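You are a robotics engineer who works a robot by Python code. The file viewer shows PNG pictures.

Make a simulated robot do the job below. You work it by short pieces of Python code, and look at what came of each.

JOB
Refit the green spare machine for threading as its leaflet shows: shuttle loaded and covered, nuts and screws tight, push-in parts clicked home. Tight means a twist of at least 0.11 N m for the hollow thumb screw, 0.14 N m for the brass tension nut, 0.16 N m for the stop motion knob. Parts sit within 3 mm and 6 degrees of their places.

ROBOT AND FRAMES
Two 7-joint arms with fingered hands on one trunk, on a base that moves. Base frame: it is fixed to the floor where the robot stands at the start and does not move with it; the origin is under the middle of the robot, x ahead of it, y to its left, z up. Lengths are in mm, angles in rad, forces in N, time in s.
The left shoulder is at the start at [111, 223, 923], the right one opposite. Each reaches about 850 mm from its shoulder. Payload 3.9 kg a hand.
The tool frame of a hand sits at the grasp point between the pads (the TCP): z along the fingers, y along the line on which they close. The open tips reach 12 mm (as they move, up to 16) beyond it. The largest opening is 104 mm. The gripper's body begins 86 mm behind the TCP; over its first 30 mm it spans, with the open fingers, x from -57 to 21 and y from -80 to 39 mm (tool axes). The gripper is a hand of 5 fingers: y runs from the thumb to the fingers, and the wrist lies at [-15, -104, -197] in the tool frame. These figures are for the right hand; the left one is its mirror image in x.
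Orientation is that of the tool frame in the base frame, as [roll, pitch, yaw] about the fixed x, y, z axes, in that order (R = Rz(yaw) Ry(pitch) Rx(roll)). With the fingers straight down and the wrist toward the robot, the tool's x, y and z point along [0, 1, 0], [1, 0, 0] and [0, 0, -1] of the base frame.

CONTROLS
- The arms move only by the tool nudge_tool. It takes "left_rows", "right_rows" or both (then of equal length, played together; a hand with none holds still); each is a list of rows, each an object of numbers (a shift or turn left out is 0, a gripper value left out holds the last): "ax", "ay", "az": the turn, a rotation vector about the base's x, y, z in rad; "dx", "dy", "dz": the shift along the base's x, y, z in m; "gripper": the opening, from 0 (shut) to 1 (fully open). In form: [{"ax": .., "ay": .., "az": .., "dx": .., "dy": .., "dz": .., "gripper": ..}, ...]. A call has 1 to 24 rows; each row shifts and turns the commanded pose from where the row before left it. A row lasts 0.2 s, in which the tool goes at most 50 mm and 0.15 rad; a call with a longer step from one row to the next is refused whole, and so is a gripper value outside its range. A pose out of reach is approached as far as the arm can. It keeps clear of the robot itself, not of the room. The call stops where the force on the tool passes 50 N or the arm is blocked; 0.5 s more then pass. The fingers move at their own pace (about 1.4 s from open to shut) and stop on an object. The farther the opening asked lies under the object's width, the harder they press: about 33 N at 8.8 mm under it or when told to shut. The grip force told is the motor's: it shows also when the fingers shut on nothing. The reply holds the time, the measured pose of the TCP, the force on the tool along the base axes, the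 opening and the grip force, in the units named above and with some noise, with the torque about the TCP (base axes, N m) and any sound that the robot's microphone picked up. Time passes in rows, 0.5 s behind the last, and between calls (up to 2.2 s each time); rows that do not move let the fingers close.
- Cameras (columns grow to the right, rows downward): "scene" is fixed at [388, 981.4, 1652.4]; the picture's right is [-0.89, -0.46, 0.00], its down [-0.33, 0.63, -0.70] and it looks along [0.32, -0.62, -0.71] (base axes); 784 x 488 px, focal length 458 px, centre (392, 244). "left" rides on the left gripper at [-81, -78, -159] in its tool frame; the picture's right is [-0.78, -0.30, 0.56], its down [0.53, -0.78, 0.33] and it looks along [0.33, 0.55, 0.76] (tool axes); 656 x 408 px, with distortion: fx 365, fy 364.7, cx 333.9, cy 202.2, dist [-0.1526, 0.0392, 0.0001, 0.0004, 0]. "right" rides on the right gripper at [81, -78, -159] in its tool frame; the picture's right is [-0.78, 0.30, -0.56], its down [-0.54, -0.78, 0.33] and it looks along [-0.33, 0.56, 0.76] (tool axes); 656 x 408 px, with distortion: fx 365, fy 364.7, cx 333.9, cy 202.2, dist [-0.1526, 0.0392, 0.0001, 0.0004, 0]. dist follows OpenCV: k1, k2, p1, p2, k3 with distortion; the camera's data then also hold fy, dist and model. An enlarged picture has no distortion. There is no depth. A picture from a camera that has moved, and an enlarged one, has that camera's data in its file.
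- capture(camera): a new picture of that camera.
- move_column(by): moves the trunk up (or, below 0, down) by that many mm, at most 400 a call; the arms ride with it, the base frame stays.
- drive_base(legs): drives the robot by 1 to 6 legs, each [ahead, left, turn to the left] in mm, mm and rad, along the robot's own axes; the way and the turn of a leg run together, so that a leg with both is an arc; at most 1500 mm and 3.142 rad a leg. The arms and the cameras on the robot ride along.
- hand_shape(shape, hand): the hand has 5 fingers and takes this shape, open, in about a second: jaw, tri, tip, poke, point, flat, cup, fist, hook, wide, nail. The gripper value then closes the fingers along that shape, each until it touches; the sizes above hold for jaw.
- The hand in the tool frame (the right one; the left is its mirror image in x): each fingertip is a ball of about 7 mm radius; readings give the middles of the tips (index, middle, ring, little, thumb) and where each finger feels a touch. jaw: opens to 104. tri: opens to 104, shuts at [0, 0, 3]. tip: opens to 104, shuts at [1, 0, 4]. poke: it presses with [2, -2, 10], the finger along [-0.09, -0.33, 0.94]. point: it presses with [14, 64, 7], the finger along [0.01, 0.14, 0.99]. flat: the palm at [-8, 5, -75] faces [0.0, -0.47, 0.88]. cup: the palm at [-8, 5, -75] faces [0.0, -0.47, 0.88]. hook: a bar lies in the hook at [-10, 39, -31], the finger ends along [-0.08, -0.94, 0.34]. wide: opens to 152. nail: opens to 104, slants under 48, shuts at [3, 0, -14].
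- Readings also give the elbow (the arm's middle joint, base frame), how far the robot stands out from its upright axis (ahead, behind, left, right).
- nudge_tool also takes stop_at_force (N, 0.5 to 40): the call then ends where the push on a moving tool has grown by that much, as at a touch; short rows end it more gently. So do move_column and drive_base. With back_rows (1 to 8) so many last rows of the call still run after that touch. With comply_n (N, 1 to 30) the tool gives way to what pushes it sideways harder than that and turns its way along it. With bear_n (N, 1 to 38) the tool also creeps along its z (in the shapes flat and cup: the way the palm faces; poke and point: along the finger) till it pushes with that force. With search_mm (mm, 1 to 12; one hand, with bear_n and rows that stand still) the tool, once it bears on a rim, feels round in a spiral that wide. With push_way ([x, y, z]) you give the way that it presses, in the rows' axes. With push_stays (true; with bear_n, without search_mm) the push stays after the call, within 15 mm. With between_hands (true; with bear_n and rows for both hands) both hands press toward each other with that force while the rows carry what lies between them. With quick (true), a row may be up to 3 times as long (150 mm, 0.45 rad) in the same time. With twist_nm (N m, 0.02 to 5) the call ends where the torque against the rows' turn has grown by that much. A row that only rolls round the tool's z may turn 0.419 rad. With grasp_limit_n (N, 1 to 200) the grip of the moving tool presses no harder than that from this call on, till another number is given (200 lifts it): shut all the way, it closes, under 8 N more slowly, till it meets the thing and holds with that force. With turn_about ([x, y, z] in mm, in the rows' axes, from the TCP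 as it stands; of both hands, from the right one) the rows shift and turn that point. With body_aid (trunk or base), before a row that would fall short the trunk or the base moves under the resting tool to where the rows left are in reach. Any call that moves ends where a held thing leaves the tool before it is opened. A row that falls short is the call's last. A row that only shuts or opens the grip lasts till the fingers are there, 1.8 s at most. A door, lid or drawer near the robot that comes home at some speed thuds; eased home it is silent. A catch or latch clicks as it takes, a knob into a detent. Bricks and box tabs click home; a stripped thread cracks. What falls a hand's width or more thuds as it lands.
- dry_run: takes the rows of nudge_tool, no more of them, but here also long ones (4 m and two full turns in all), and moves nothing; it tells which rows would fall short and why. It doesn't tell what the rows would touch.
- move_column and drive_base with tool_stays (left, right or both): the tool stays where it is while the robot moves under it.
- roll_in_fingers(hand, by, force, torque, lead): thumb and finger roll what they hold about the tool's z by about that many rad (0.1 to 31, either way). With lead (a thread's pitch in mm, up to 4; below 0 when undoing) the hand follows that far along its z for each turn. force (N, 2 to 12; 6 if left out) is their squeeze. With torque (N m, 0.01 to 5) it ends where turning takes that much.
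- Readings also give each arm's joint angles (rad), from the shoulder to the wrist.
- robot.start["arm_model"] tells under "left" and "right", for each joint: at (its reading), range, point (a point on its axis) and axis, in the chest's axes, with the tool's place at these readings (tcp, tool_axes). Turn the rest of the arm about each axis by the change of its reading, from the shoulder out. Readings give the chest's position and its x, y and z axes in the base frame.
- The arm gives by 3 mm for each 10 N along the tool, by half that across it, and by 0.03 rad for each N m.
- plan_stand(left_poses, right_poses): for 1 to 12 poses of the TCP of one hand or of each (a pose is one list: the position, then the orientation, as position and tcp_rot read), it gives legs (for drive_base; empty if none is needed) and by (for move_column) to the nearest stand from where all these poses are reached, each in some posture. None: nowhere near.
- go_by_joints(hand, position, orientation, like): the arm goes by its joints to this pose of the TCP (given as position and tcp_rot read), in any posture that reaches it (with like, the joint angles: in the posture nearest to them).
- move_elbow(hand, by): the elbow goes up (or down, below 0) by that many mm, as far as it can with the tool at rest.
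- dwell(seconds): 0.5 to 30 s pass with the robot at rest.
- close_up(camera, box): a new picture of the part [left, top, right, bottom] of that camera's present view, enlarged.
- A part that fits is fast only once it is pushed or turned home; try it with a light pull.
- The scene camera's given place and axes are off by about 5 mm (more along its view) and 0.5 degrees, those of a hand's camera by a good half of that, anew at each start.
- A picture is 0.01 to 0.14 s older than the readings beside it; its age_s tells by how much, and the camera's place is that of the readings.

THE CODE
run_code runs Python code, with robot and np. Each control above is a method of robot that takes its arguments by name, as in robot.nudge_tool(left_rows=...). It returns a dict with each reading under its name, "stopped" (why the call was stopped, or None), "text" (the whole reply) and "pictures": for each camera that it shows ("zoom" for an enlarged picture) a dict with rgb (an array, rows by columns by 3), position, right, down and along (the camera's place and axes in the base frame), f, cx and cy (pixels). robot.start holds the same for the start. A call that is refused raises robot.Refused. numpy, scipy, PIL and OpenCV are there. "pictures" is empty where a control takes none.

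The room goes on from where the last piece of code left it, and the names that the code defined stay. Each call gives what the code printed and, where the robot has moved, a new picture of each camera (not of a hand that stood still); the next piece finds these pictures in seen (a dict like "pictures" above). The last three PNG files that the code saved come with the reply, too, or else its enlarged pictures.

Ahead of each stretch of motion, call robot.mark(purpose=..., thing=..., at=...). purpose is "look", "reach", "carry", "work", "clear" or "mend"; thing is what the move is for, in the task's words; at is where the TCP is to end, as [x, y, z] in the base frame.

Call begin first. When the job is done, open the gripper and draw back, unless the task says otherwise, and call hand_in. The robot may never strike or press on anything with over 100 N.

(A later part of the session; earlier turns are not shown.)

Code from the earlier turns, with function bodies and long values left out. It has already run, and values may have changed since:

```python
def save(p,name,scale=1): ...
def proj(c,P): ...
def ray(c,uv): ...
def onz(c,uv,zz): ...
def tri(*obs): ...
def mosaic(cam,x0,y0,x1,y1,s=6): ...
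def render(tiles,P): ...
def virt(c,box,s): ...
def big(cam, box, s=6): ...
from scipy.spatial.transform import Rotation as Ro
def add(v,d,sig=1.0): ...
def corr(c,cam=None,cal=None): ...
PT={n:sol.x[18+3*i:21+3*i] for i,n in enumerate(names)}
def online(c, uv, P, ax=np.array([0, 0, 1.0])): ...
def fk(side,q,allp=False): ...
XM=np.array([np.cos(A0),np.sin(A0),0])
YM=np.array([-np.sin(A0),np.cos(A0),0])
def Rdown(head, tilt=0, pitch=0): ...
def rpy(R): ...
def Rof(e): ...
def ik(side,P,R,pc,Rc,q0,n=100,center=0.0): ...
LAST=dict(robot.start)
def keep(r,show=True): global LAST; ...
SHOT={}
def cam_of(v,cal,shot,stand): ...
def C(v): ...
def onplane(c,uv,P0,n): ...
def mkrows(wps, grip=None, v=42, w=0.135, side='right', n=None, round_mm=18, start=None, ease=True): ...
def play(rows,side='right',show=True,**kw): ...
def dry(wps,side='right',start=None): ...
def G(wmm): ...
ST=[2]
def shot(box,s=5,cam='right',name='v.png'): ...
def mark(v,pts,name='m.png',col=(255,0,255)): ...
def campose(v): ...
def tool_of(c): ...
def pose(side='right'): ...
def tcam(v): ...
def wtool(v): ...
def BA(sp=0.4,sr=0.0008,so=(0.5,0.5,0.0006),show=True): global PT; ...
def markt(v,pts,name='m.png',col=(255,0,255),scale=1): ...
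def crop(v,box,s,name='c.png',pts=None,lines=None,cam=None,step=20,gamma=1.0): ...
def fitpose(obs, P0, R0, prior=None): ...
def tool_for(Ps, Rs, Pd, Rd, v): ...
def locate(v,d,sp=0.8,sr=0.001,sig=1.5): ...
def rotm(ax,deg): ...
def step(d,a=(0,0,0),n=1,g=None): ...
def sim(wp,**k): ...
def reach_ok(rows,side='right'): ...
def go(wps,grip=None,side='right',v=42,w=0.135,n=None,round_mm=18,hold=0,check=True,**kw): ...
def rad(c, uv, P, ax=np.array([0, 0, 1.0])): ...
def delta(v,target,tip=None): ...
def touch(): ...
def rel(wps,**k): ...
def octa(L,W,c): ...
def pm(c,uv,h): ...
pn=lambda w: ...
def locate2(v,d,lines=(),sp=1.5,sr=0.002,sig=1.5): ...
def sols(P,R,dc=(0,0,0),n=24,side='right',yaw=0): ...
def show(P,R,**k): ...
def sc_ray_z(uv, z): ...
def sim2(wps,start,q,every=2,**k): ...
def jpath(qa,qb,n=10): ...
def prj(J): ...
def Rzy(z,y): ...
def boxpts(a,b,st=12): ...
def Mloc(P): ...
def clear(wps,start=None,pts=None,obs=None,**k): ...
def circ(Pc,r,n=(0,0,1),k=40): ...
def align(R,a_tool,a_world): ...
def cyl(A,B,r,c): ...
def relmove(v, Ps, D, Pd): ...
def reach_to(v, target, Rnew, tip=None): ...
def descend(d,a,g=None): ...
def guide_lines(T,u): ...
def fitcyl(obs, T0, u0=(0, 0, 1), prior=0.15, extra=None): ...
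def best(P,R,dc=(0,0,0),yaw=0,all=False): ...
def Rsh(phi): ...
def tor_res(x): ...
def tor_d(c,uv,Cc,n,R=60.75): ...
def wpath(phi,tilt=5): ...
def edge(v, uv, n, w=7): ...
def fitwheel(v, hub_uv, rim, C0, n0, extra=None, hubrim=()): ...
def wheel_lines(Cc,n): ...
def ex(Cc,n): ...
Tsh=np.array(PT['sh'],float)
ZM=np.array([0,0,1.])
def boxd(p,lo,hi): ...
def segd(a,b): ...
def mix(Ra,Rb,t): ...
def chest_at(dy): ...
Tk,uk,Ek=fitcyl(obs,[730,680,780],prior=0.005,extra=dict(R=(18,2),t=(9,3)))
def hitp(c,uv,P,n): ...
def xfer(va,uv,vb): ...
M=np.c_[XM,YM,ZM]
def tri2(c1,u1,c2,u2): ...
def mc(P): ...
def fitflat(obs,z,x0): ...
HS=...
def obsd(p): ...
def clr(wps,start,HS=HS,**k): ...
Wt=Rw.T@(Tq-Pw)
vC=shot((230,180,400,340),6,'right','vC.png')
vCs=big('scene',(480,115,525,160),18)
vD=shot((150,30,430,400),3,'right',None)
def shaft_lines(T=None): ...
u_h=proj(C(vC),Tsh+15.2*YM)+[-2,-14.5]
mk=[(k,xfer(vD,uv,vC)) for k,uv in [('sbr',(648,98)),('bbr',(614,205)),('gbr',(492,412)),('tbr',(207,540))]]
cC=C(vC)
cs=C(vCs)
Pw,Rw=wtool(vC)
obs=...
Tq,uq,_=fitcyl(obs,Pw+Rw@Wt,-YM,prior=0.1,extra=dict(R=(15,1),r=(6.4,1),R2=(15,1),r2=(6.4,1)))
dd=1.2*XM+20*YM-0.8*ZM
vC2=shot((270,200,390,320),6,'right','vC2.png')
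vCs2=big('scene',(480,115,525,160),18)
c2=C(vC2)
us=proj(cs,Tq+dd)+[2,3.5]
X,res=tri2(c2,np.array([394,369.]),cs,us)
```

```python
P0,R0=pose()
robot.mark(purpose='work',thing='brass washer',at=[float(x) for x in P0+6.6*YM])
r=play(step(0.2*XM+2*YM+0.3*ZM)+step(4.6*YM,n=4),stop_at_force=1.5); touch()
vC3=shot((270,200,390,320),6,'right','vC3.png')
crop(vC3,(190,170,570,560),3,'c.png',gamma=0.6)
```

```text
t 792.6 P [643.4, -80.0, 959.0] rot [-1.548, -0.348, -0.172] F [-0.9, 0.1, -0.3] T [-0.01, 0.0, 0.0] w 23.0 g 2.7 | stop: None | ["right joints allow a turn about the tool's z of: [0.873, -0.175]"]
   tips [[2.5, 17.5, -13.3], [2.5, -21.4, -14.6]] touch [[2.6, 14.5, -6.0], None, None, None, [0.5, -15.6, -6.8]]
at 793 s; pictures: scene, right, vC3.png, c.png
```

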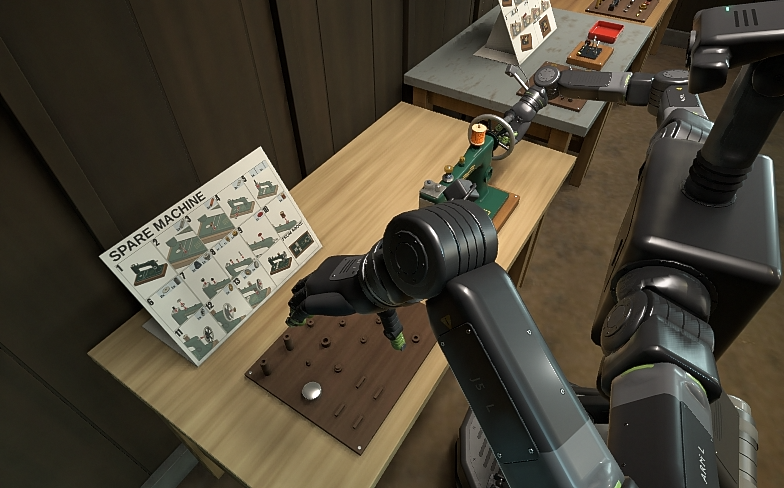

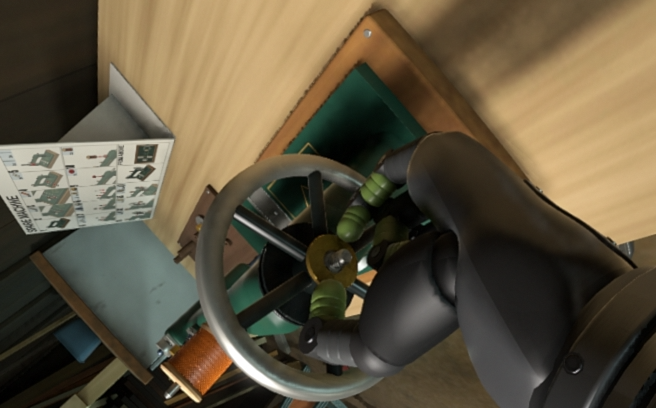

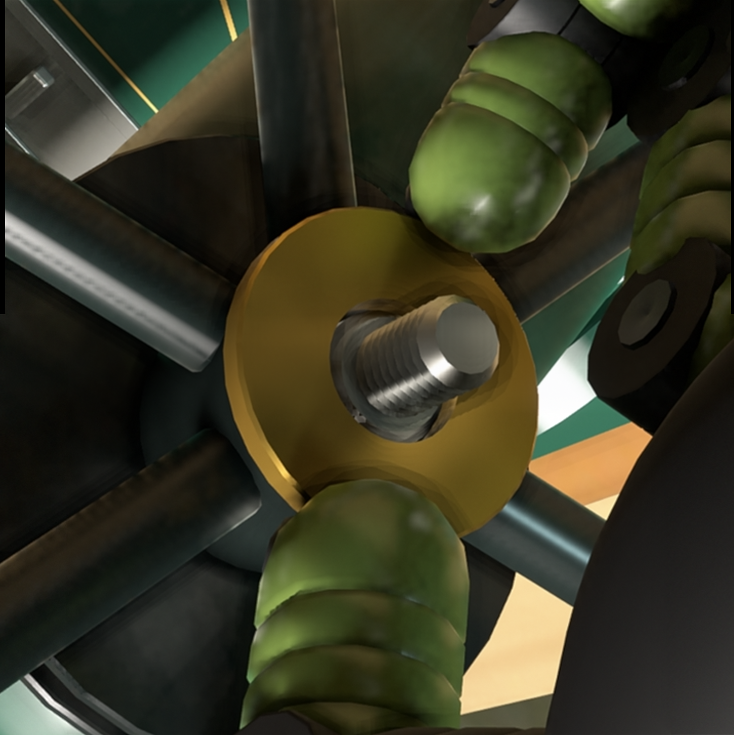

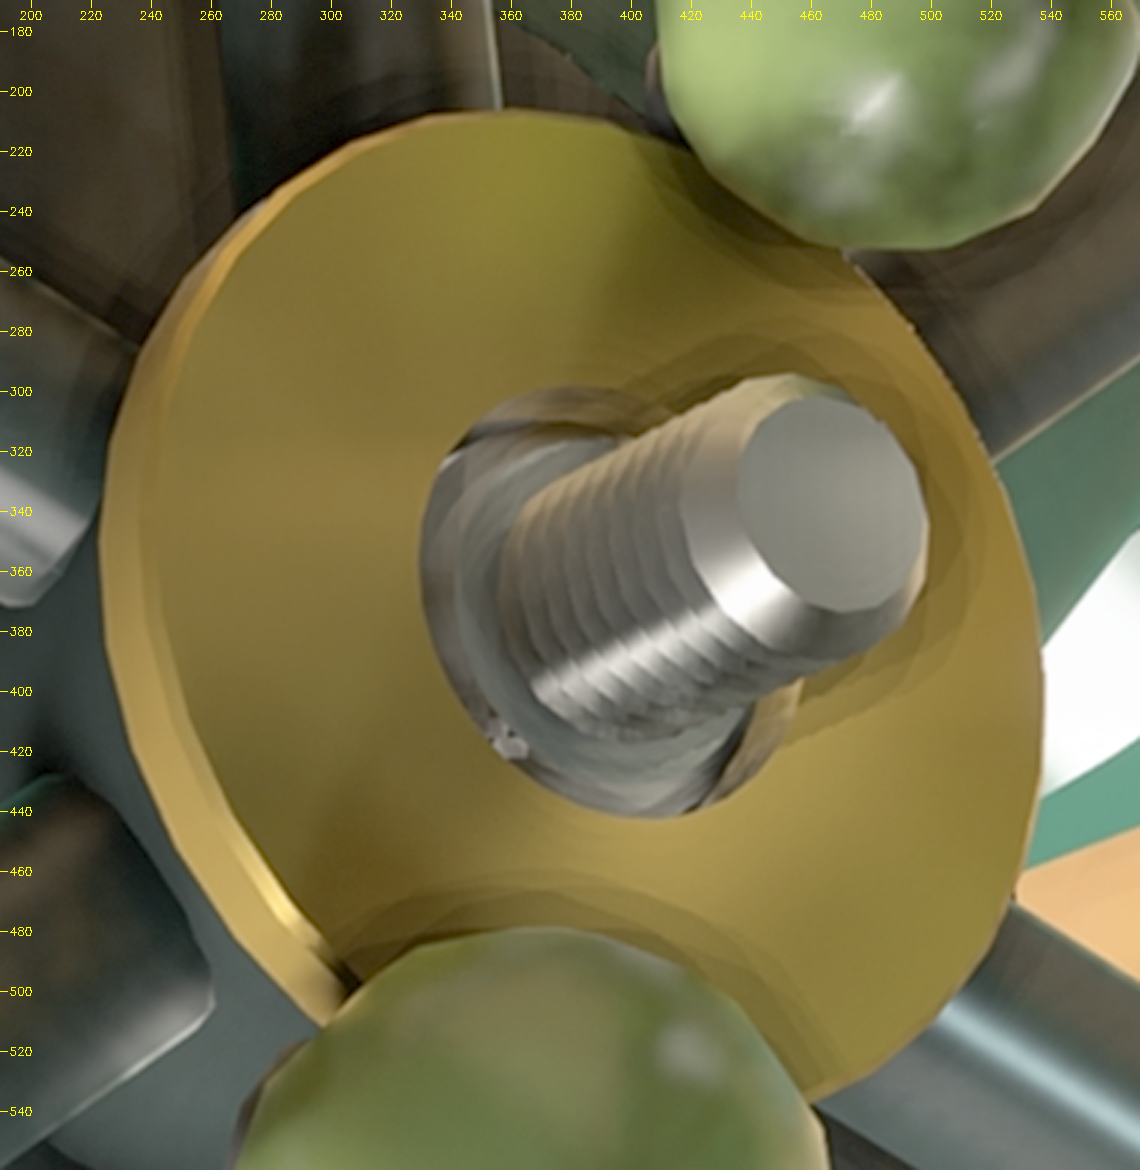

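```python
r=play(step(-0.2*XM+0.5*YM+0.1*ZM)+step(1.0*YM,n=2)+[{}]*2,stop_at_force=1.2); touch()
vC4=shot((270,200,390,320),6,'right','vC4.png')
crop(vC4,(190,170,570,560),3,'c.png',gamma=0.6)
```

```text
t 793.6 P [643.7, -79.8, 958.7] rot [-1.548, -0.348, -0.17] F [-1.8, -0.8, 0.2] T [0.02, 0.01, 0.01] w 23.1 g 3.0 | stop: stopped in row 3 (right hand): the force on the tool changed by as much as was asked; the commanded pose now lies on the row's line, as far along as the tool got | ["right joints allow a turn about the tool's z of: [0.873, -0.175]", "stopped in row 3 (right hand): the force on the tool changed by as much as was asked; the commanded pose now lies on the row's line, as far along as the tool got"]
   tips [[2.5, 17.5, -13.3], [1.7, -22.3, -15.1]] touch [[2.1, 12.9, -7.2], None, None, None, [0.1, -15.8, -6.8]]
at 794 s; pictures: scene, vC4.png, c.png
```

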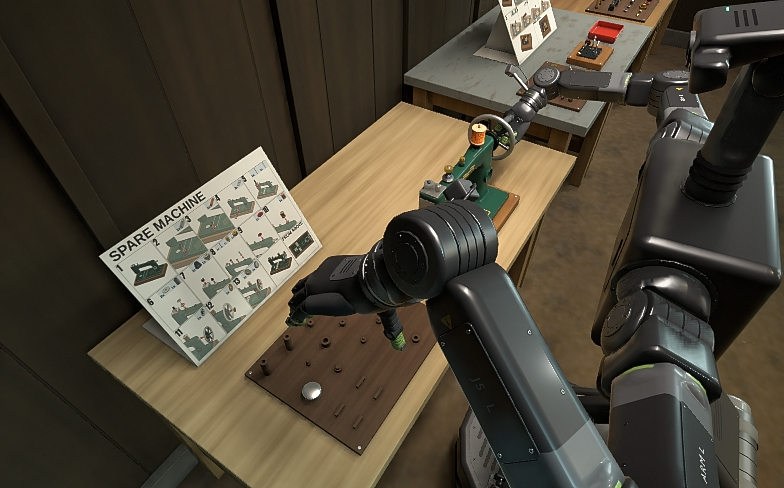

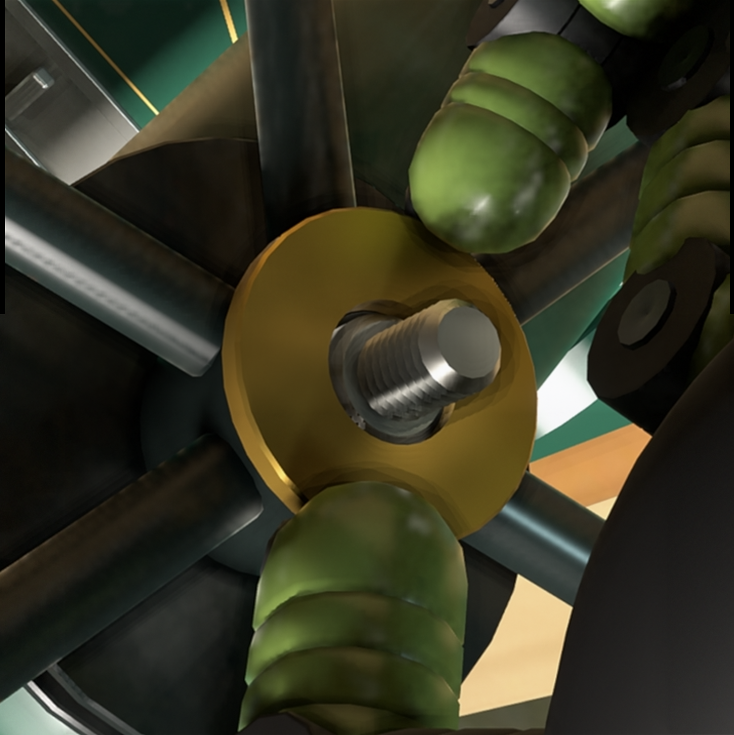

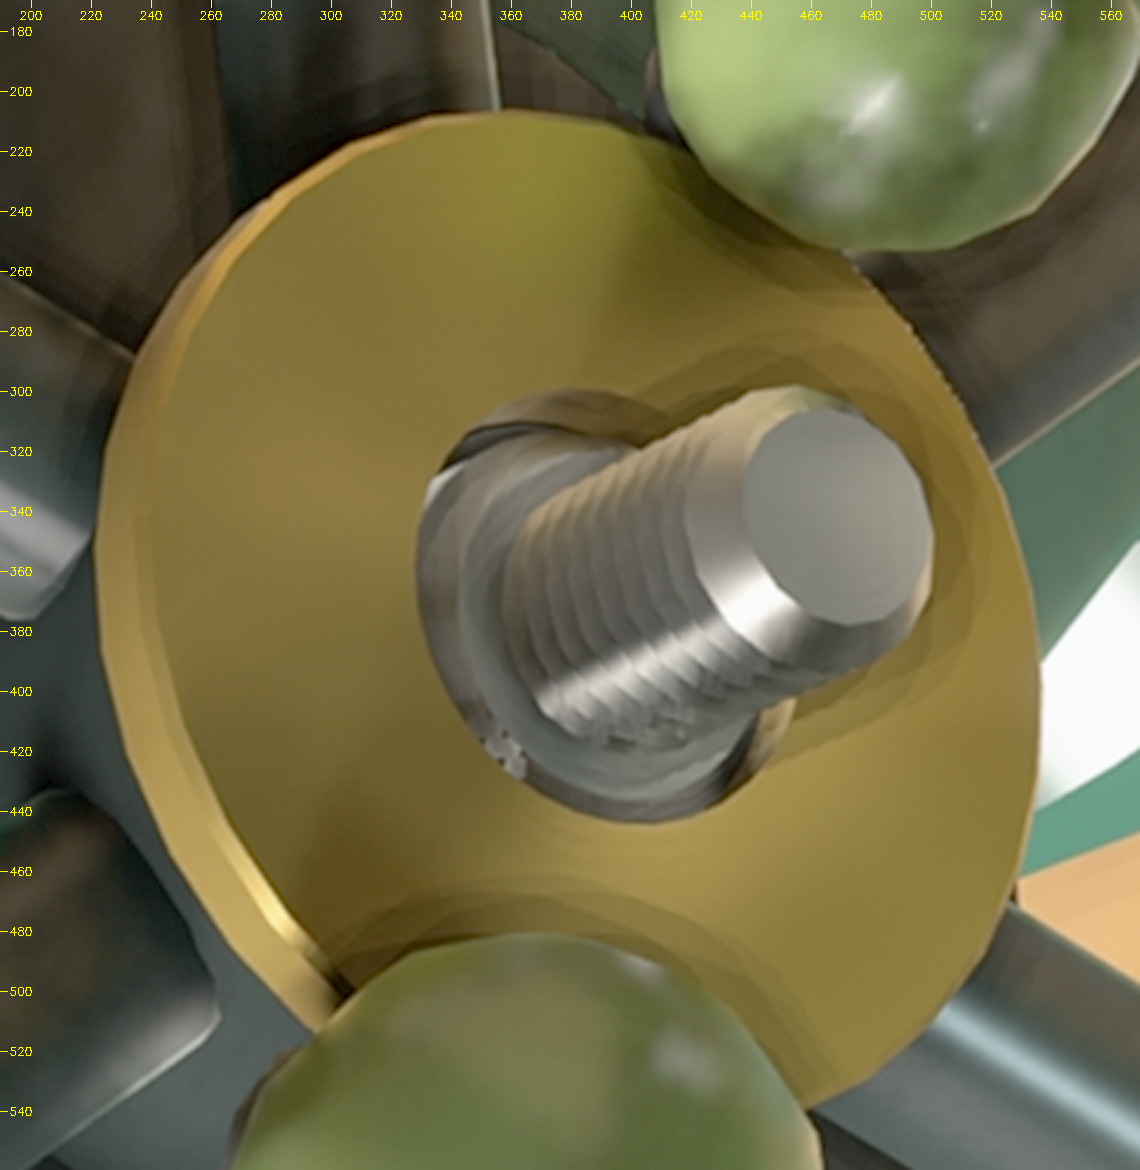

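```python
P0,R0=pose()
robot.mark(purpose='clear',thing='brass washer',at=[float(x) for x in P0-35*YM])
r=play([{'gripper':G(32)},{'gripper':G(38)},{'gripper':G(44)}]); touch()
vC5=shot((270,200,390,320),6,'right','vC5.png')
crop(vC5,(190,170,570,560),3,'c.png',gamma=0.6)
```

```text
t 795.4 P [643.9, -79.7, 958.7] rot [-1.548, -0.348, -0.17] F [0.6, -0.4, -0.9] T [0.01, 0.0, -0.01] w 43.4 g 0.0 | stop: None | ["right joints allow a turn about the tool's z of: [0.873, -0.175]"]
   tips [[1.3, 28.7, -14.7], [1.6, -29.6, -14.4]] touch None
at 795 s; pictures: scene, right, vC5.png, c.png
```

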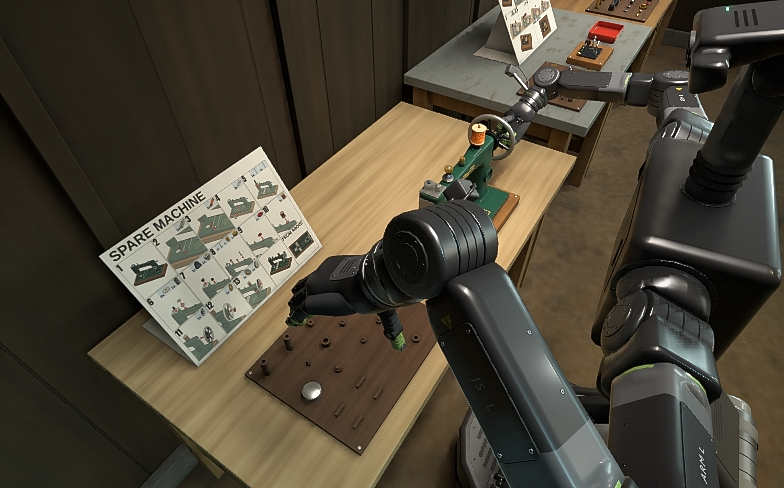

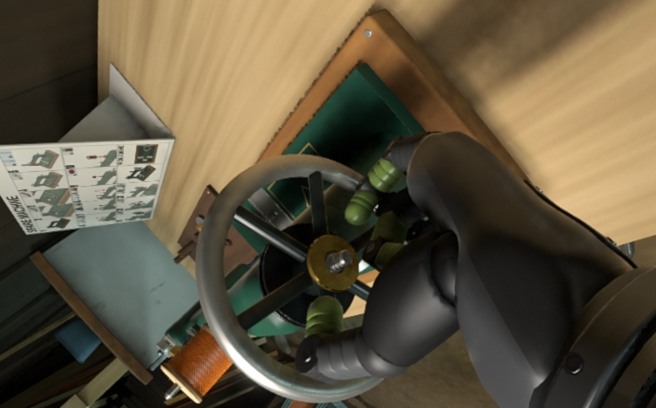

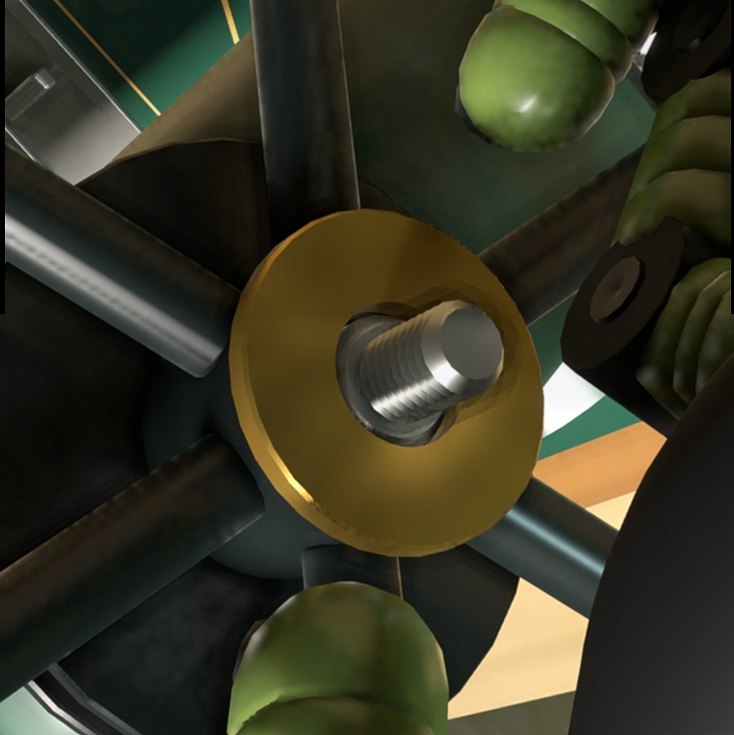

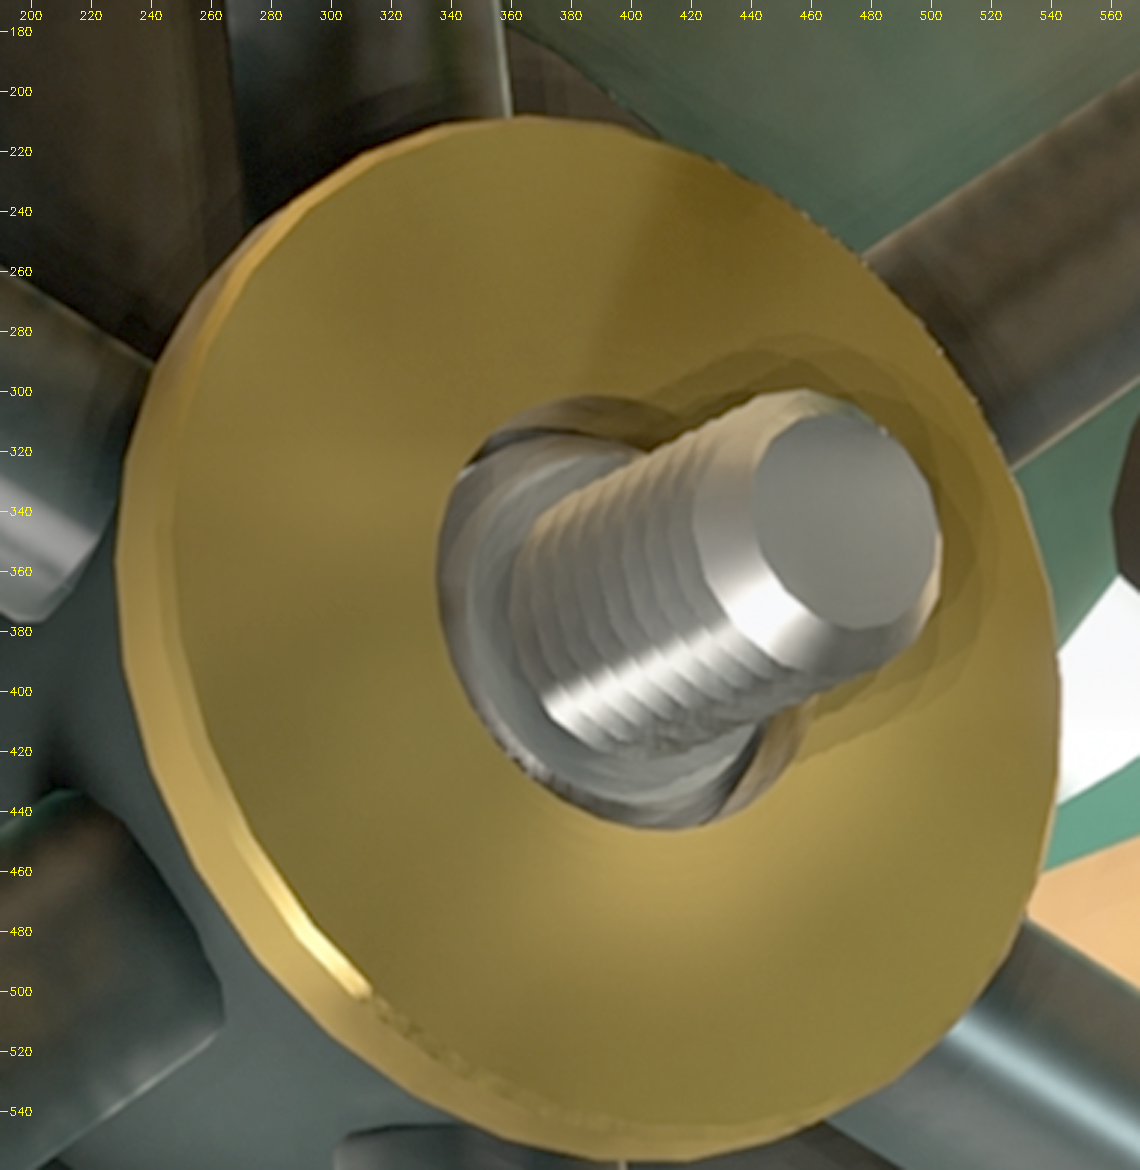

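```python
Trg=np.array(PT['ring'],float)
def Rring(psi):
    p=np.radians(psi); return Rzy(XM,np.cos(p)*ZM-np.sin(p)*YM)
for dy in (200,250):
  for psi in (0,30,45,60,75,90):
    R=Rring(psi); P=Trg-14*XM
    o=best(P,R,dc=(0,dy,0),all=True)
    if not o: print(dy,psi,'none'); continue
    res={}
    for j,s in enumerate(HS[2:]):
        for kk,dv in obsd(P+R@s[:3]).items(): res[kk]=min(res.get(kk,1e9),round(dv-s[3]))
    print(dy,psi,[(round(m,2),q.round(2).tolist(),el.round().tolist()) for m,q,el in o[:1]],{k:res[k] for k in ('wheel','bed','plinth','table')})
```

```text
200 0 [(np.float64(0.81), [-0.34, 0.57, 0.38, 1.41, 0.37, 1.0, 0.38], [150.0, 122.0, 889.0])] {'wheel': 29, 'bed': 21, 'plinth': 30, 'table': -28}
200 30 [(np.float64(0.8), [-0.36, 0.43, 0.39, 1.58, 0.66, 0.77, 0.49], [139.0, 159.0, 871.0])] {'wheel': 27, 'bed': 26, 'plinth': 35, 'table': -22}
200 45 [(np.float64(0.76), [-0.36, 0.36, 0.42, 1.69, 0.85, 0.62, 0.49], [135.0, 181.0, 862.0])] {'wheel': 27, 'bed': 32, 'plinth': 42, 'table': -8}
200 60 [(np.float64(0.66), [-0.33, 0.26, 0.48, 1.79, 1.07, 0.43, 0.42], [136.0, 212.0, 850.0])] {'wheel': 27, 'bed': 41, 'plinth': 46, 'table': 11}
200 75 [(np.float64(0.6), [-0.32, 0.2, 0.51, 1.89, 1.63, 0.33, 0.04], [138.0, 229.0, 845.0])] {'wheel': 32, 'bed': 35, 'plinth': 43, 'table': 35}
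200 90 [(np.float64(0.53), [-0.46, 0.47, 0.34, 1.99, 2.15, 0.65, -0.02], [114.0, 151.0, 886.0])] {'wheel': 38, 'bed': 27, 'plinth': 39, 'table': 61}
250 0 [(np.float64(0.88), [-0.28, 0.64, 0.41, 1.23, 0.33, 1.07, 0.5], [172.0, 153.0, 897.0])] {'wheel': 29, 'bed': 21, 'plinth': 30, 'table': -28}
250 30 [(np.float64(0.84), [-0.31, 0.5, 0.45, 1.44, 0.59, 0.78, 0.65], [155.0, 189.0, 877.0])] {'wheel': 27, 'bed': 26, 'plinth': 35, 'table': -22}
250 45 [(np.float64(0.83), [-0.32, 0.43, 0.48, 1.56, 0.75, 0.61, 0.67], [149.0, 209.0, 867.0])] {'wheel': 27, 'bed': 32, 'plinth': 42, 'table': -8}
250 60 [(np.float64(0.73), [-0.3, 0.33, 0.55, 1.67, 0.94, 0.4, 0.63], [150.0, 237.0, 854.0])] {'wheel': 27, 'bed': 41, 'plinth': 46, 'table': 11}
250 75 [(np.float64(0.55), [-0.19, 0.15, 0.71, 1.78, 1.29, 0.08, 0.33], [177.0, 292.0, 832.0])] {'wheel': 32, 'bed': 35, 'plinth': 43, 'table': 35}
250 90 [(np.float64(0.64), [-0.46, 0.55, 0.42, 1.88, 2.18, 0.57, 0.06], [119.0, 176.0, 899.0])] {'wheel': 38, 'bed': 27, 'plinth': 39, 'table': 61}
at 795 s; pictures: none, as the robot has not moved
```

```python
def Rring2(psi,al): return Rring(psi)@Ro.from_rotvec([0,-np.radians(al),0]).as_matrix()
for dx,dy in ((0,250),(-80,250),(-80,300)):
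  for psi,al in ((90,0),(90,20),(90,35),(70,20),(70,35),(45,35),(110,20),(110,35)):
    R=Rring2(psi,al); P=Trg-14*XM
    o=best(P,R,dc=(dx,dy,0),all=True)
    seen_=[]; 
    for m,q,el in o:
        if all(np.sign(q[5])!=np.sign(s[1][5]) for s in seen_): seen_.append((m,q,el))
    print(dx,dy,psi,al,'wrist',(P+R@[-15,-104,-197]).round(),[(round(float(m),2),q.round(2).tolist(),el.round().tolist()) for m,q,el in seen_])
```

```text
0 250 90 0 wrist [414. 110. 873.] [(0.64, [-0.46, 0.55, 0.42, 1.88, 2.18, 0.57, 0.06], [119.0, 176.0, 899.0]), (0.6, [0.1, 1.52, -1.02, 1.87, -0.7, -1.41, -2.24], [250.0, 27.0, 1114.0])]
0 250 90 20 wrist [421. 110. 941.] [(0.48, [-0.06, 1.73, -0.82, 2.03, -0.36, -1.21, -2.49], [256.0, 27.0, 1182.0]), (0.09, [0.28, 1.69, -1.12, 2.03, 2.77, 1.19, 0.59], [242.0, 26.0, 1171.0])]
0 250 90 35 wrist [441. 108. 989.] [(0.44, [-0.52, 2.11, -0.52, 2.08, -0.03, -1.07, -2.39], [339.0, 66.0, 1271.0])]
0 250 70 20 wrist [422. 122. 903.] [(0.48, [-0.47, 0.6, 0.41, 1.97, 2.39, 0.73, -0.59], [122.0, 162.0, 908.0]), (0.46, [-0.09, 0.06, 0.79, 1.97, -0.07, -0.39, 1.3], [206.0, 320.0, 823.0])]
0 250 70 35 wrist [444. 136. 947.] [(0.45, [-0.06, 0.14, 0.7, 2.06, -0.27, -0.77, 1.34], [217.0, 296.0, 825.0]), (0.15, [-0.37, 0.59, 0.43, 2.06, 2.72, 0.98, -1.09], [146.0, 164.0, 897.0])]
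0 250 45 35 wrist [445. 148. 886.] [(0.58, [-0.23, 0.26, 0.5, 1.94, -1.08, -0.59, 1.97], [167.0, 261.0, 841.0]), (0.58, [-0.47, 0.94, 0.06, 1.94, 2.23, 1.25, -0.66], [160.0, 89.0, 970.0])]
0 250 110 20 wrist [419.  85. 974.] [(0.48, [-0.16, 1.9, -0.78, 2.04, -0.29, -0.92, -2.09], [273.0, 38.0, 1235.0])]
0 250 110 35 wrist [ 437.   67. 1018.] [(0.5, [0.01, 0.37, 0.83, 2.02, 0.34, -1.35, 1.52], [240.0, 221.0, 847.0]), (0.02, [0.95, 1.83, -1.49, 2.02, -2.84, 0.7, 0.08], [189.0, 31.0, 1189.0])]
-80 250 90 0 wrist [414. 110. 873.] [(0.63, [-0.18, 0.61, 0.25, 1.7, 2.23, 0.61, -0.03], [116.0, 162.0, 884.0]), (0.59, [0.42, 1.36, -1.12, 1.7, -0.64, -1.25, -2.41], [197.0, 36.0, 1071.0])]
-80 250 90 20 wrist [421. 110. 941.] [(0.56, [0.14, 0.16, 0.69, 1.85, -0.06, -0.73, 1.48], [203.0, 288.0, 829.0]), (0.02, [-0.23, 0.87, 0.2, 1.85, 2.84, 0.9, -0.5], [118.0, 101.0, 942.0])]
-80 250 90 35 wrist [441. 108. 989.] [(0.64, [0.12, 0.39, 0.53, 1.88, -0.09, -1.1, 1.59], [196.0, 220.0, 850.0])]
-80 250 70 20 wrist [422. 122. 903.] [(0.52, [0.11, 0.11, 0.67, 1.79, -0.34, -0.4, 1.46], [192.0, 304.0, 825.0]), (0.45, [-0.16, 0.63, 0.25, 1.79, 2.41, 0.76, -0.69], [121.0, 157.0, 887.0])]
-80 250 70 35 wrist [444. 136. 947.] [(0.66, [-0.11, 0.86, 0.09, 1.86, -0.41, -1.12, 2.27], [143.0, 104.0, 935.0]), (0.19, [-0.03, 0.53, 0.32, 1.86, 2.67, 0.97, -1.25], [156.0, 184.0, 867.0])]
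-80 250 45 35 wrist [445. 148. 886.] [(0.75, [-0.01, 0.35, 0.34, 1.74, 2.02, 0.68, -1.15], [158.0, 235.0, 842.0]), (0.74, [-0.09, 0.73, 0.02, 1.74, -0.97, -1.05, 2.26], [143.0, 134.0, 904.0])]
-80 250 110 20 wrist [419.  85. 974.] [(0.6, [0.22, 0.2, 0.77, 1.85, 0.15, -1.03, 1.54], [226.0, 275.0, 836.0])]
-80 250 110 35 wrist [ 437.   67. 1018.] [(0.68, [0.26, 0.36, 0.69, 1.82, 0.17, -1.32, 1.5], [237.0, 226.0, 855.0]), (0.18, [0.43, 1.63, -0.84, 1.82, -2.68, 0.77, -0.09], [170.0, 25.0, 1155.0])]
-80 300 90 0 wrist [414. 110. 873.] [(0.69, [0.4, 1.39, -1.09, 1.57, -0.67, -1.12, -2.31], [193.0, 84.0, 1078.0]), (0.65, [-0.17, 0.7, 0.27, 1.57, 2.22, 0.53, 0.09], [123.0, 188.0, 902.0])]
-80 300 90 20 wrist [421. 110. 941.] [(0.7, [0.15, 0.3, 0.72, 1.71, 0.05, -0.68, 1.47], [203.0, 295.0, 841.0])]
-80 300 90 35 wrist [441. 108. 989.] [(0.73, [0.26, 0.33, 0.71, 1.74, -0.02, -1.02, 1.31], [236.0, 284.0, 851.0])]
-80 300 70 20 wrist [422. 122. 903.] [(0.62, [0.14, 0.22, 0.73, 1.66, -0.17, -0.36, 1.35], [202.0, 318.0, 833.0]), (0.42, [-0.17, 0.75, 0.26, 1.66, 2.44, 0.69, -0.57], [124.0, 176.0, 913.0])]
-80 300 70 35 wrist [444. 136. 947.] [(0.71, [0.15, 0.31, 0.61, 1.74, -0.33, -0.74, 1.42], [206.0, 292.0, 842.0]), (0.1, [-0.05, 0.66, 0.33, 1.74, 2.76, 0.89, -1.17], [152.0, 196.0, 893.0])]
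-80 300 45 35 wrist [445. 148. 886.] [(0.81, [0.02, 0.42, 0.41, 1.62, 2.05, 0.58, -1.11], [167.0, 263.0, 851.0]), (0.61, [0.14, 0.21, 0.62, 1.62, -1.08, -0.36, 1.76], [203.0, 323.0, 832.0])]
-80 300 110 20 wrist [419.  85. 974.] [(0.69, [0.27, 0.29, 0.83, 1.71, 0.25, -0.99, 1.45], [239.0, 295.0, 848.0])]
-80 300 110 35 wrist [ 437.   67. 1018.] [(0.75, [0.29, 0.46, 0.73, 1.66, 0.25, -1.26, 1.45], [240.0, 245.0, 872.0]), (0.27, [0.46, 1.64, -0.88, 1.67, -2.59, 0.62, -0.2], [168.0, 75.0, 1157.0])]
at 795 s; pictures: none, as the robot has not moved
```

```python
P0,R0=pose()
r=play(step(-8*YM)+step(-22*YM)); touch()
vC6=shot((240,200,390,330),6,'right','vC6.png')
robot.mark(purpose='reach',thing='inspection cover',at=[822.2,471.2,790])
P1=P0-30*YM; Rc2=Rdown(8,12,22)
wA=[(P0-70*YM+[-3,0,12],R0),(np.array([642,-150,1055.]),mix(R0,Rc2,0.4)),(np.array([670,-90,1120.]),mix(R0,Rc2,0.75)),(np.array([690,40,1120.]),Rc2)]
clr(wA,(P1,R0))
go(wA)
```

```text
t 796.4 P [639.6, -106.9, 959.8] rot [-1.547, -0.348, -0.172] F [0.3, 0.5, 0.0] T [0.01, -0.02, 0.0] w 43.7 g 0.0 | stop: None | ["right joints allow a turn about the tool's z of: [0.873, -2.443]"]
   tips [[1.3, 28.7, -14.7], [1.6, -29.6, -14.4]] touch None
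{'wheel': (44.2, 0, 15), 'shaft': (32.1, 0, 0), 'pillar': (73.2, 0, 15), 'bed': (134.1, 0, 1), 'plinth': (131.9, 0, 2), 'table': (138.2, 0, 5)}
t 801.1 P [690.2, 39.2, 1118.4] rot [2.75, 0.211, 1.707] F [-0.3, 0.0, -0.3] T [0.01, 0.01, -0.01] w 43.7 g 0.0 | stop: None | ["right joints allow a turn about the tool's z of: [0.698, -3.665]"]
  err [-0.2  0.6 -2.2] [-0.    -0.008 -0.001] q [1.117, 1.082, -0.515, 2.257, 0.894, -1.527, 0.578] elb [389.9, -181.1, 1083.0]
at 801 s; pictures: scene, right, vC6.png
```

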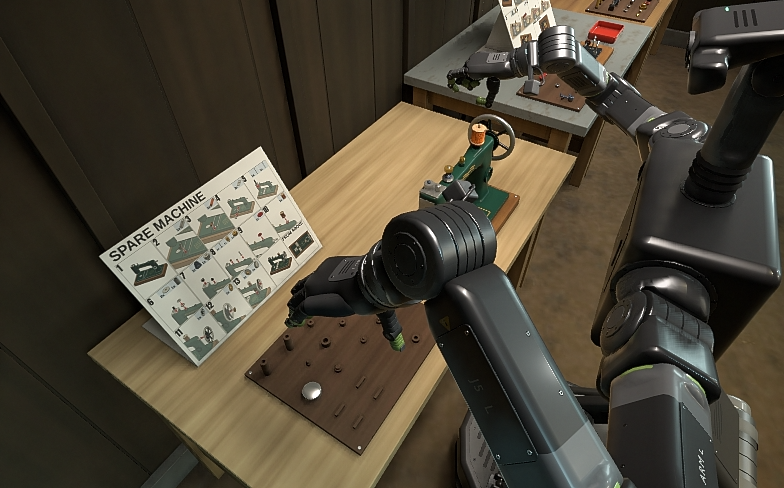

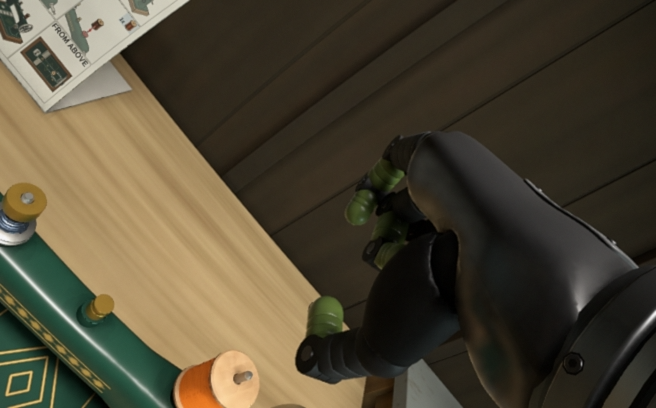

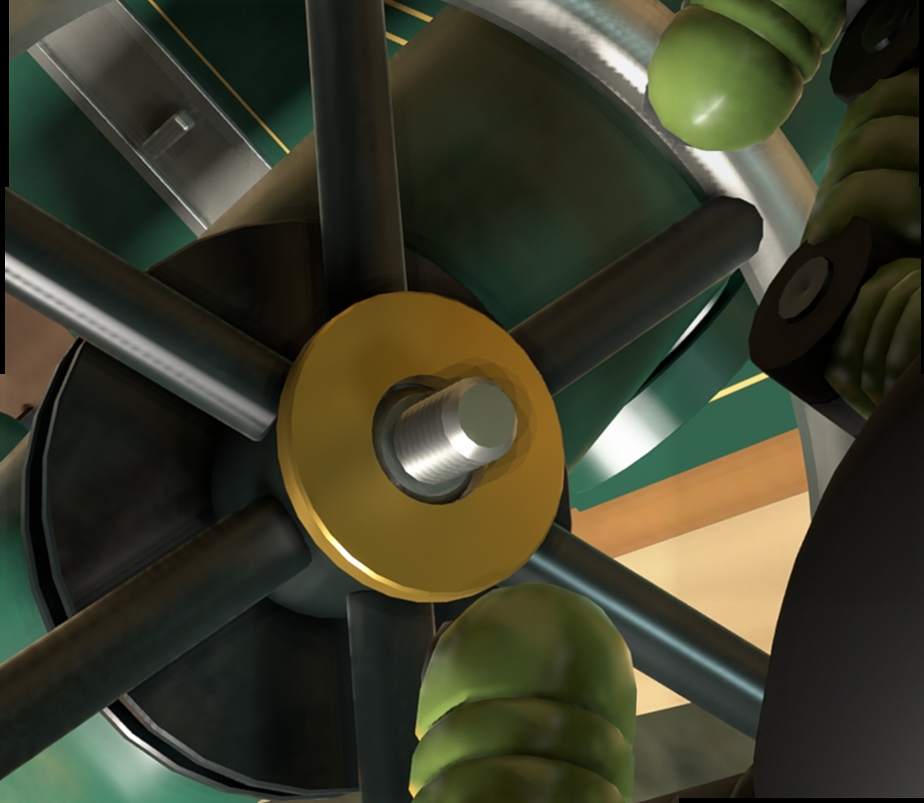

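```python
Rcv=Rdown(3,22,1.9)
for n,P,R in [('cover',np.array([822.2,471.2,790.]),Rcv),('knob',Tk,Rdown(10,0,1.9)),('ring',Trg-14*XM,Rring2(100,22)),('ringhov',Trg-45*XM,Rring2(100,22))]:
    o=best(P,R,dc=(-65,275,0),all=True); print(n,[(round(float(m),2),q.round(2).tolist(),el.round().tolist()) for m,q,el in o[:2]])
r=keep(robot.hand_shape(shape='tip',hand='right'))
r=keep(robot.drive_base(legs=[[-65,275,0]])); ST[0]+=1
print([l for l in r['text'].split('\n') if l.startswith(('robot x','stands','chest'))])
P0,R0=pose()
Phc=np.array([822.2,471.2,790.])+26*(-Rcv[:,2])
wB=[(np.array([740,440,1000.]),mix(R0,Rcv,0.6)),(Phc-50*Rcv[:,2],Rcv),(Phc,Rcv)]
st,q=sim2(wB,(P0,R0),np.array(LAST['right_joint angles'])); dry(wB)
```

```text
cover [(0.55, [1.1, 0.15, -1.1, 0.95, 0.23, -1.21, 0.63], [463.0, 348.0, 993.0]), (0.54, [1.1, 0.14, -1.08, 0.95, 0.22, -1.21, 0.62], [462.0, 348.0, 992.0])]
knob [(0.41, [1.05, 0.01, -1.22, 1.16, 0.37, -1.18, 0.95], [454.0, 393.0, 976.0]), (0.41, [1.05, 0.01, -1.22, 1.16, 0.37, -1.18, 0.95], [454.0, 393.0, 975.0])]
ring [(0.63, [0.18, 0.23, 0.79, 1.83, 0.14, -0.91, 1.43], [227.0, 291.0, 837.0]), (0.62, [0.18, 0.22, 0.79, 1.83, 0.14, -0.92, 1.42], [228.0, 292.0, 837.0])]
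ringhov [(0.6, [-0.39, 1.86, -0.49, 1.91, -0.21, -0.96, -2.31], [226.0, 61.0, 1217.0]), (0.6, [0.09, 0.21, 0.83, 1.91, 0.2, -0.93, 1.42], [200.0, 295.0, 833.0])]
t 802.0 P [690.4, 38.9, 1118.3] rot [2.75, 0.21, 1.708] F [-0.2, 0.1, -1.2] T [-0.02, -0.01, -0.02] w 91.5 g 0.1 | stop: None | []
t 804.8 P [627.0, 318.7, 1118.8] rot [2.749, 0.212, 1.707] F [-0.1, 0.3, -0.3] T [0.0, 0.0, 0.02] w 89.9 g 0.1 | stop: None | []
['robot x, y, heading: [151.7, 604.7, -0.001]', 'stands out: [539.0, 386.0, 614.0, 586.0]', 'chest position: [138.4, 606.8, 1150.4]', 'chest axes: [[0.9983, -0.0032, -0.0575], [0.0032, 1.0, -0.0011], [0.0575, 0.0009, 0.9983]]']
[ 636.  327. 1109.] [ 1.13  1.03 -0.56  2.23  0.84 -1.56  0.58] 0.0 [ 341.  107. 1079.]
[ 676.  371. 1066.] [ 1.18  0.81 -0.75  2.1   0.65 -1.64  0.61] 0.0 [ 395.  154. 1060.]
[ 722.  420. 1019.] [ 1.22  0.59 -0.9   1.87  0.5  -1.66  0.62] 0.0 [ 438.  212. 1048.]
[762. 457. 960.] [ 1.21  0.42 -1.01  1.61  0.4  -1.59  0.63] 0.0 [ 460.  263. 1035.]
[800. 485. 893.] [ 1.2   0.25 -1.09  1.27  0.33 -1.46  0.63] 0.0 [ 473.  317. 1024.]
[820. 487. 829.] [ 1.17  0.16 -1.13  1.02  0.29 -1.3   0.64] 0.0 [ 472.  347. 1011.]
every row is in reach
right fingertips at the last pose, as now bent (base frame): [[879.0, 485.0, 814.0], [815.0, 490.0, 860.0], [812.0, 479.0, 875.0], [811.0, 471.0, 884.0], [762.0, 477.0, 811.0]]
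at 806 s; pictures: scene, right, left
```

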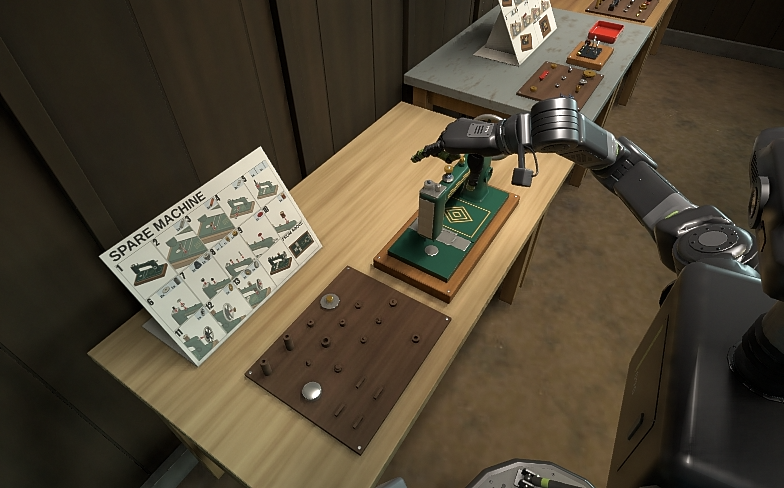

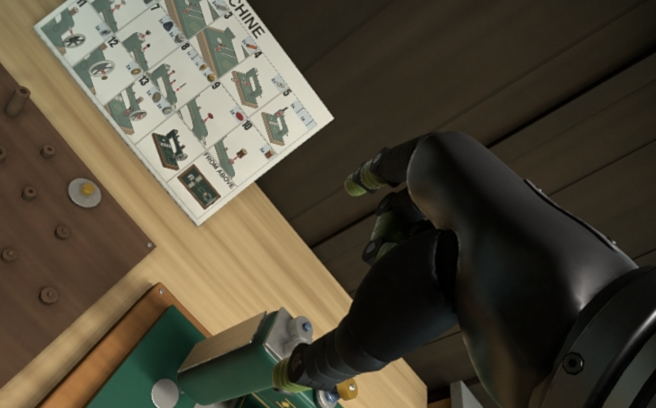

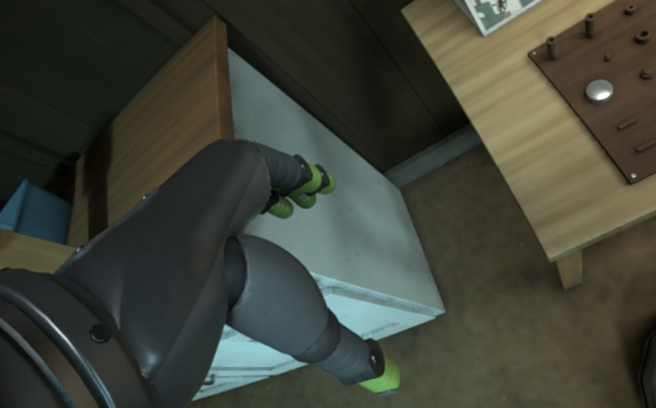

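```python
vKs=big('scene',(312,284,348,320),24); save(vKs,'vKs.png')
vKs2=big('scene',(294,374,330,408),24); save(vKs2,'vKs2.png')
vKr=shot((0,130,170,310),5,'right','vKr.png')
```

```text
at 818 s; pictures: vKs.png, vKs2.png, vKr.png
```

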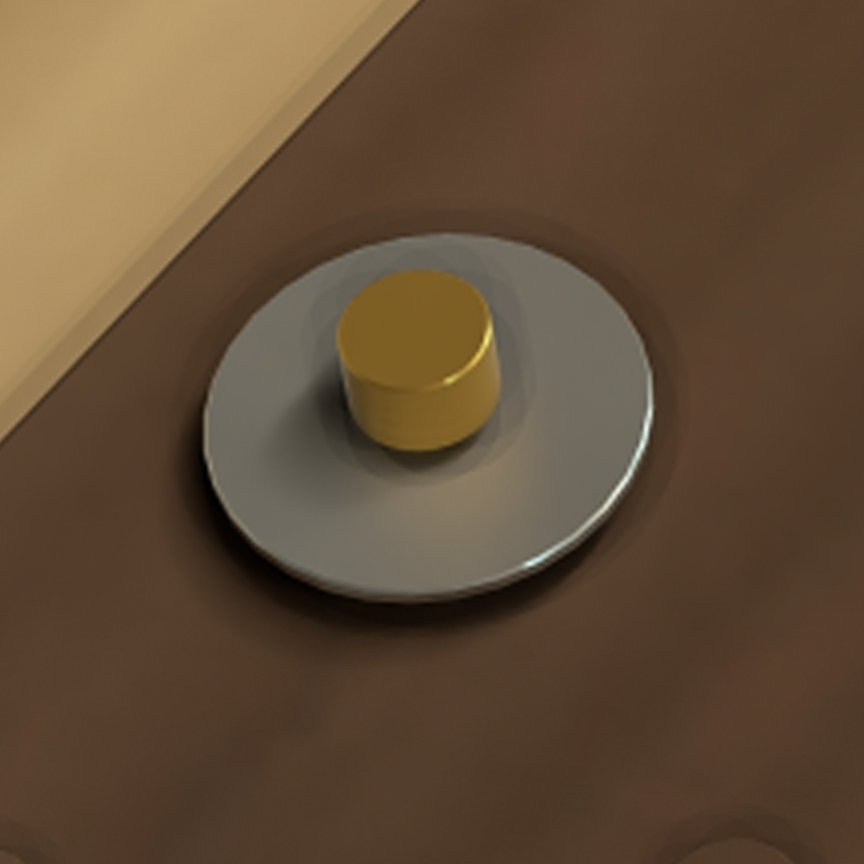

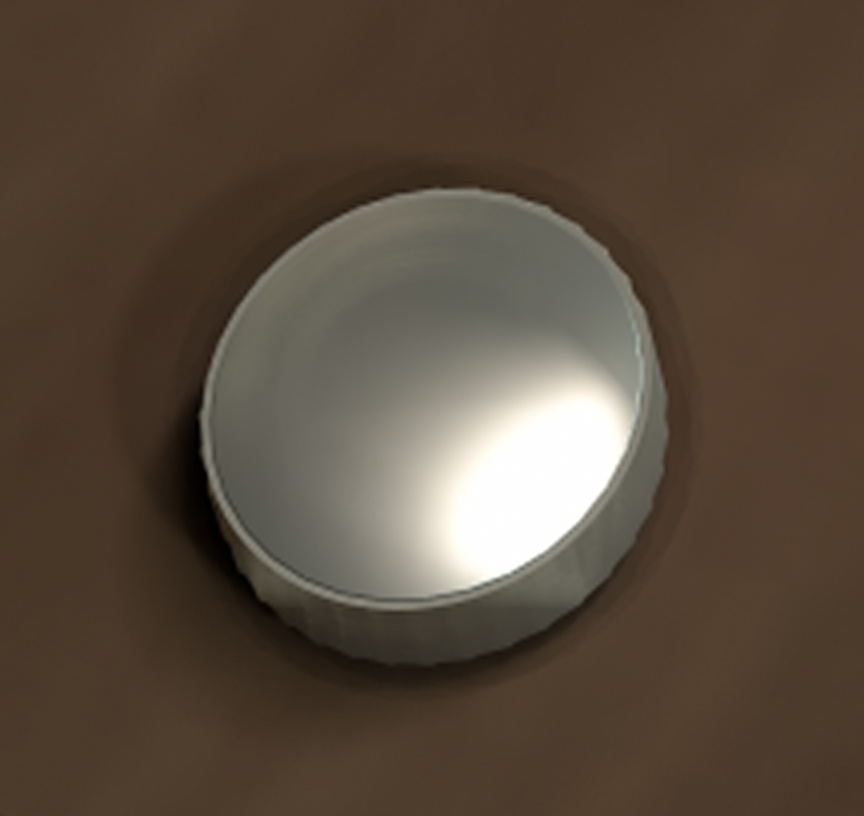

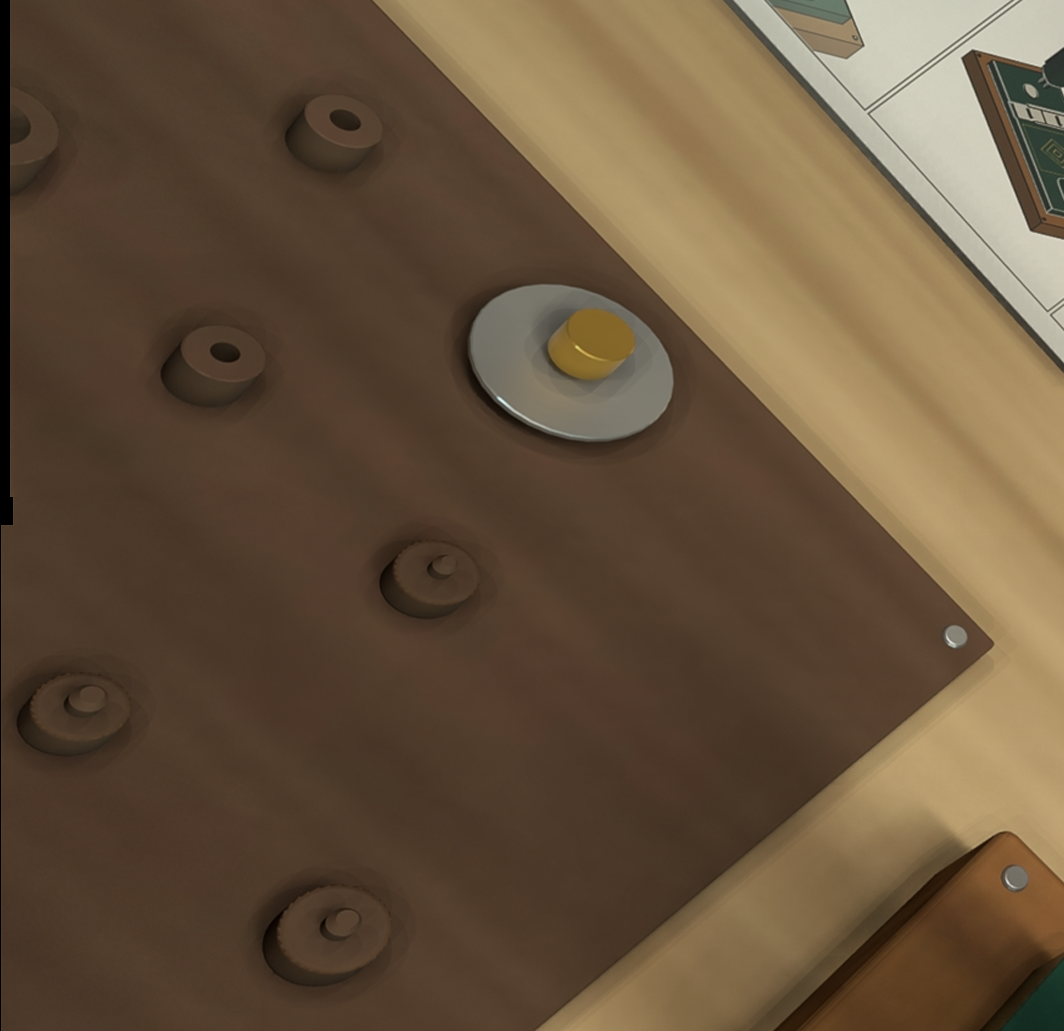

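```python
print({k:proj(C(vKr),PT[k]).round(1).tolist() for k in ['gh','ph','d1','tbr','cover','sbl']})
locate2(vKr,{'gh':(225,352),'ph':(345,120),'d1':(90,697),'tbr':(956,635),'sbl':(1016,877)},sp=2,sr=0.003)
crop(vKr,(455,270,690,455),4,'c.png',gamma=0.7)
crop(vKs,(180,210,680,630),2,'c2.png',gamma=0.7)
```

```text
{'gh': [214.9, 357.3], 'ph': [338.5, 125.5], 'd1': [77.1, 701.7], 'tbr': [950.0, 638.6], 'cover': [592.5, 338.1], 'sbl': [1009.9, 880.0]}
shot [-1.852  -0.1154 -0.85   -0.0015  0.0009 -0.0014] res px [-0.6  0.8  1.7  1.4 -1.6 -0.5  0.1 -0.4  0.7 -1.3]
at 818 s; pictures: c.png, c2.png
```

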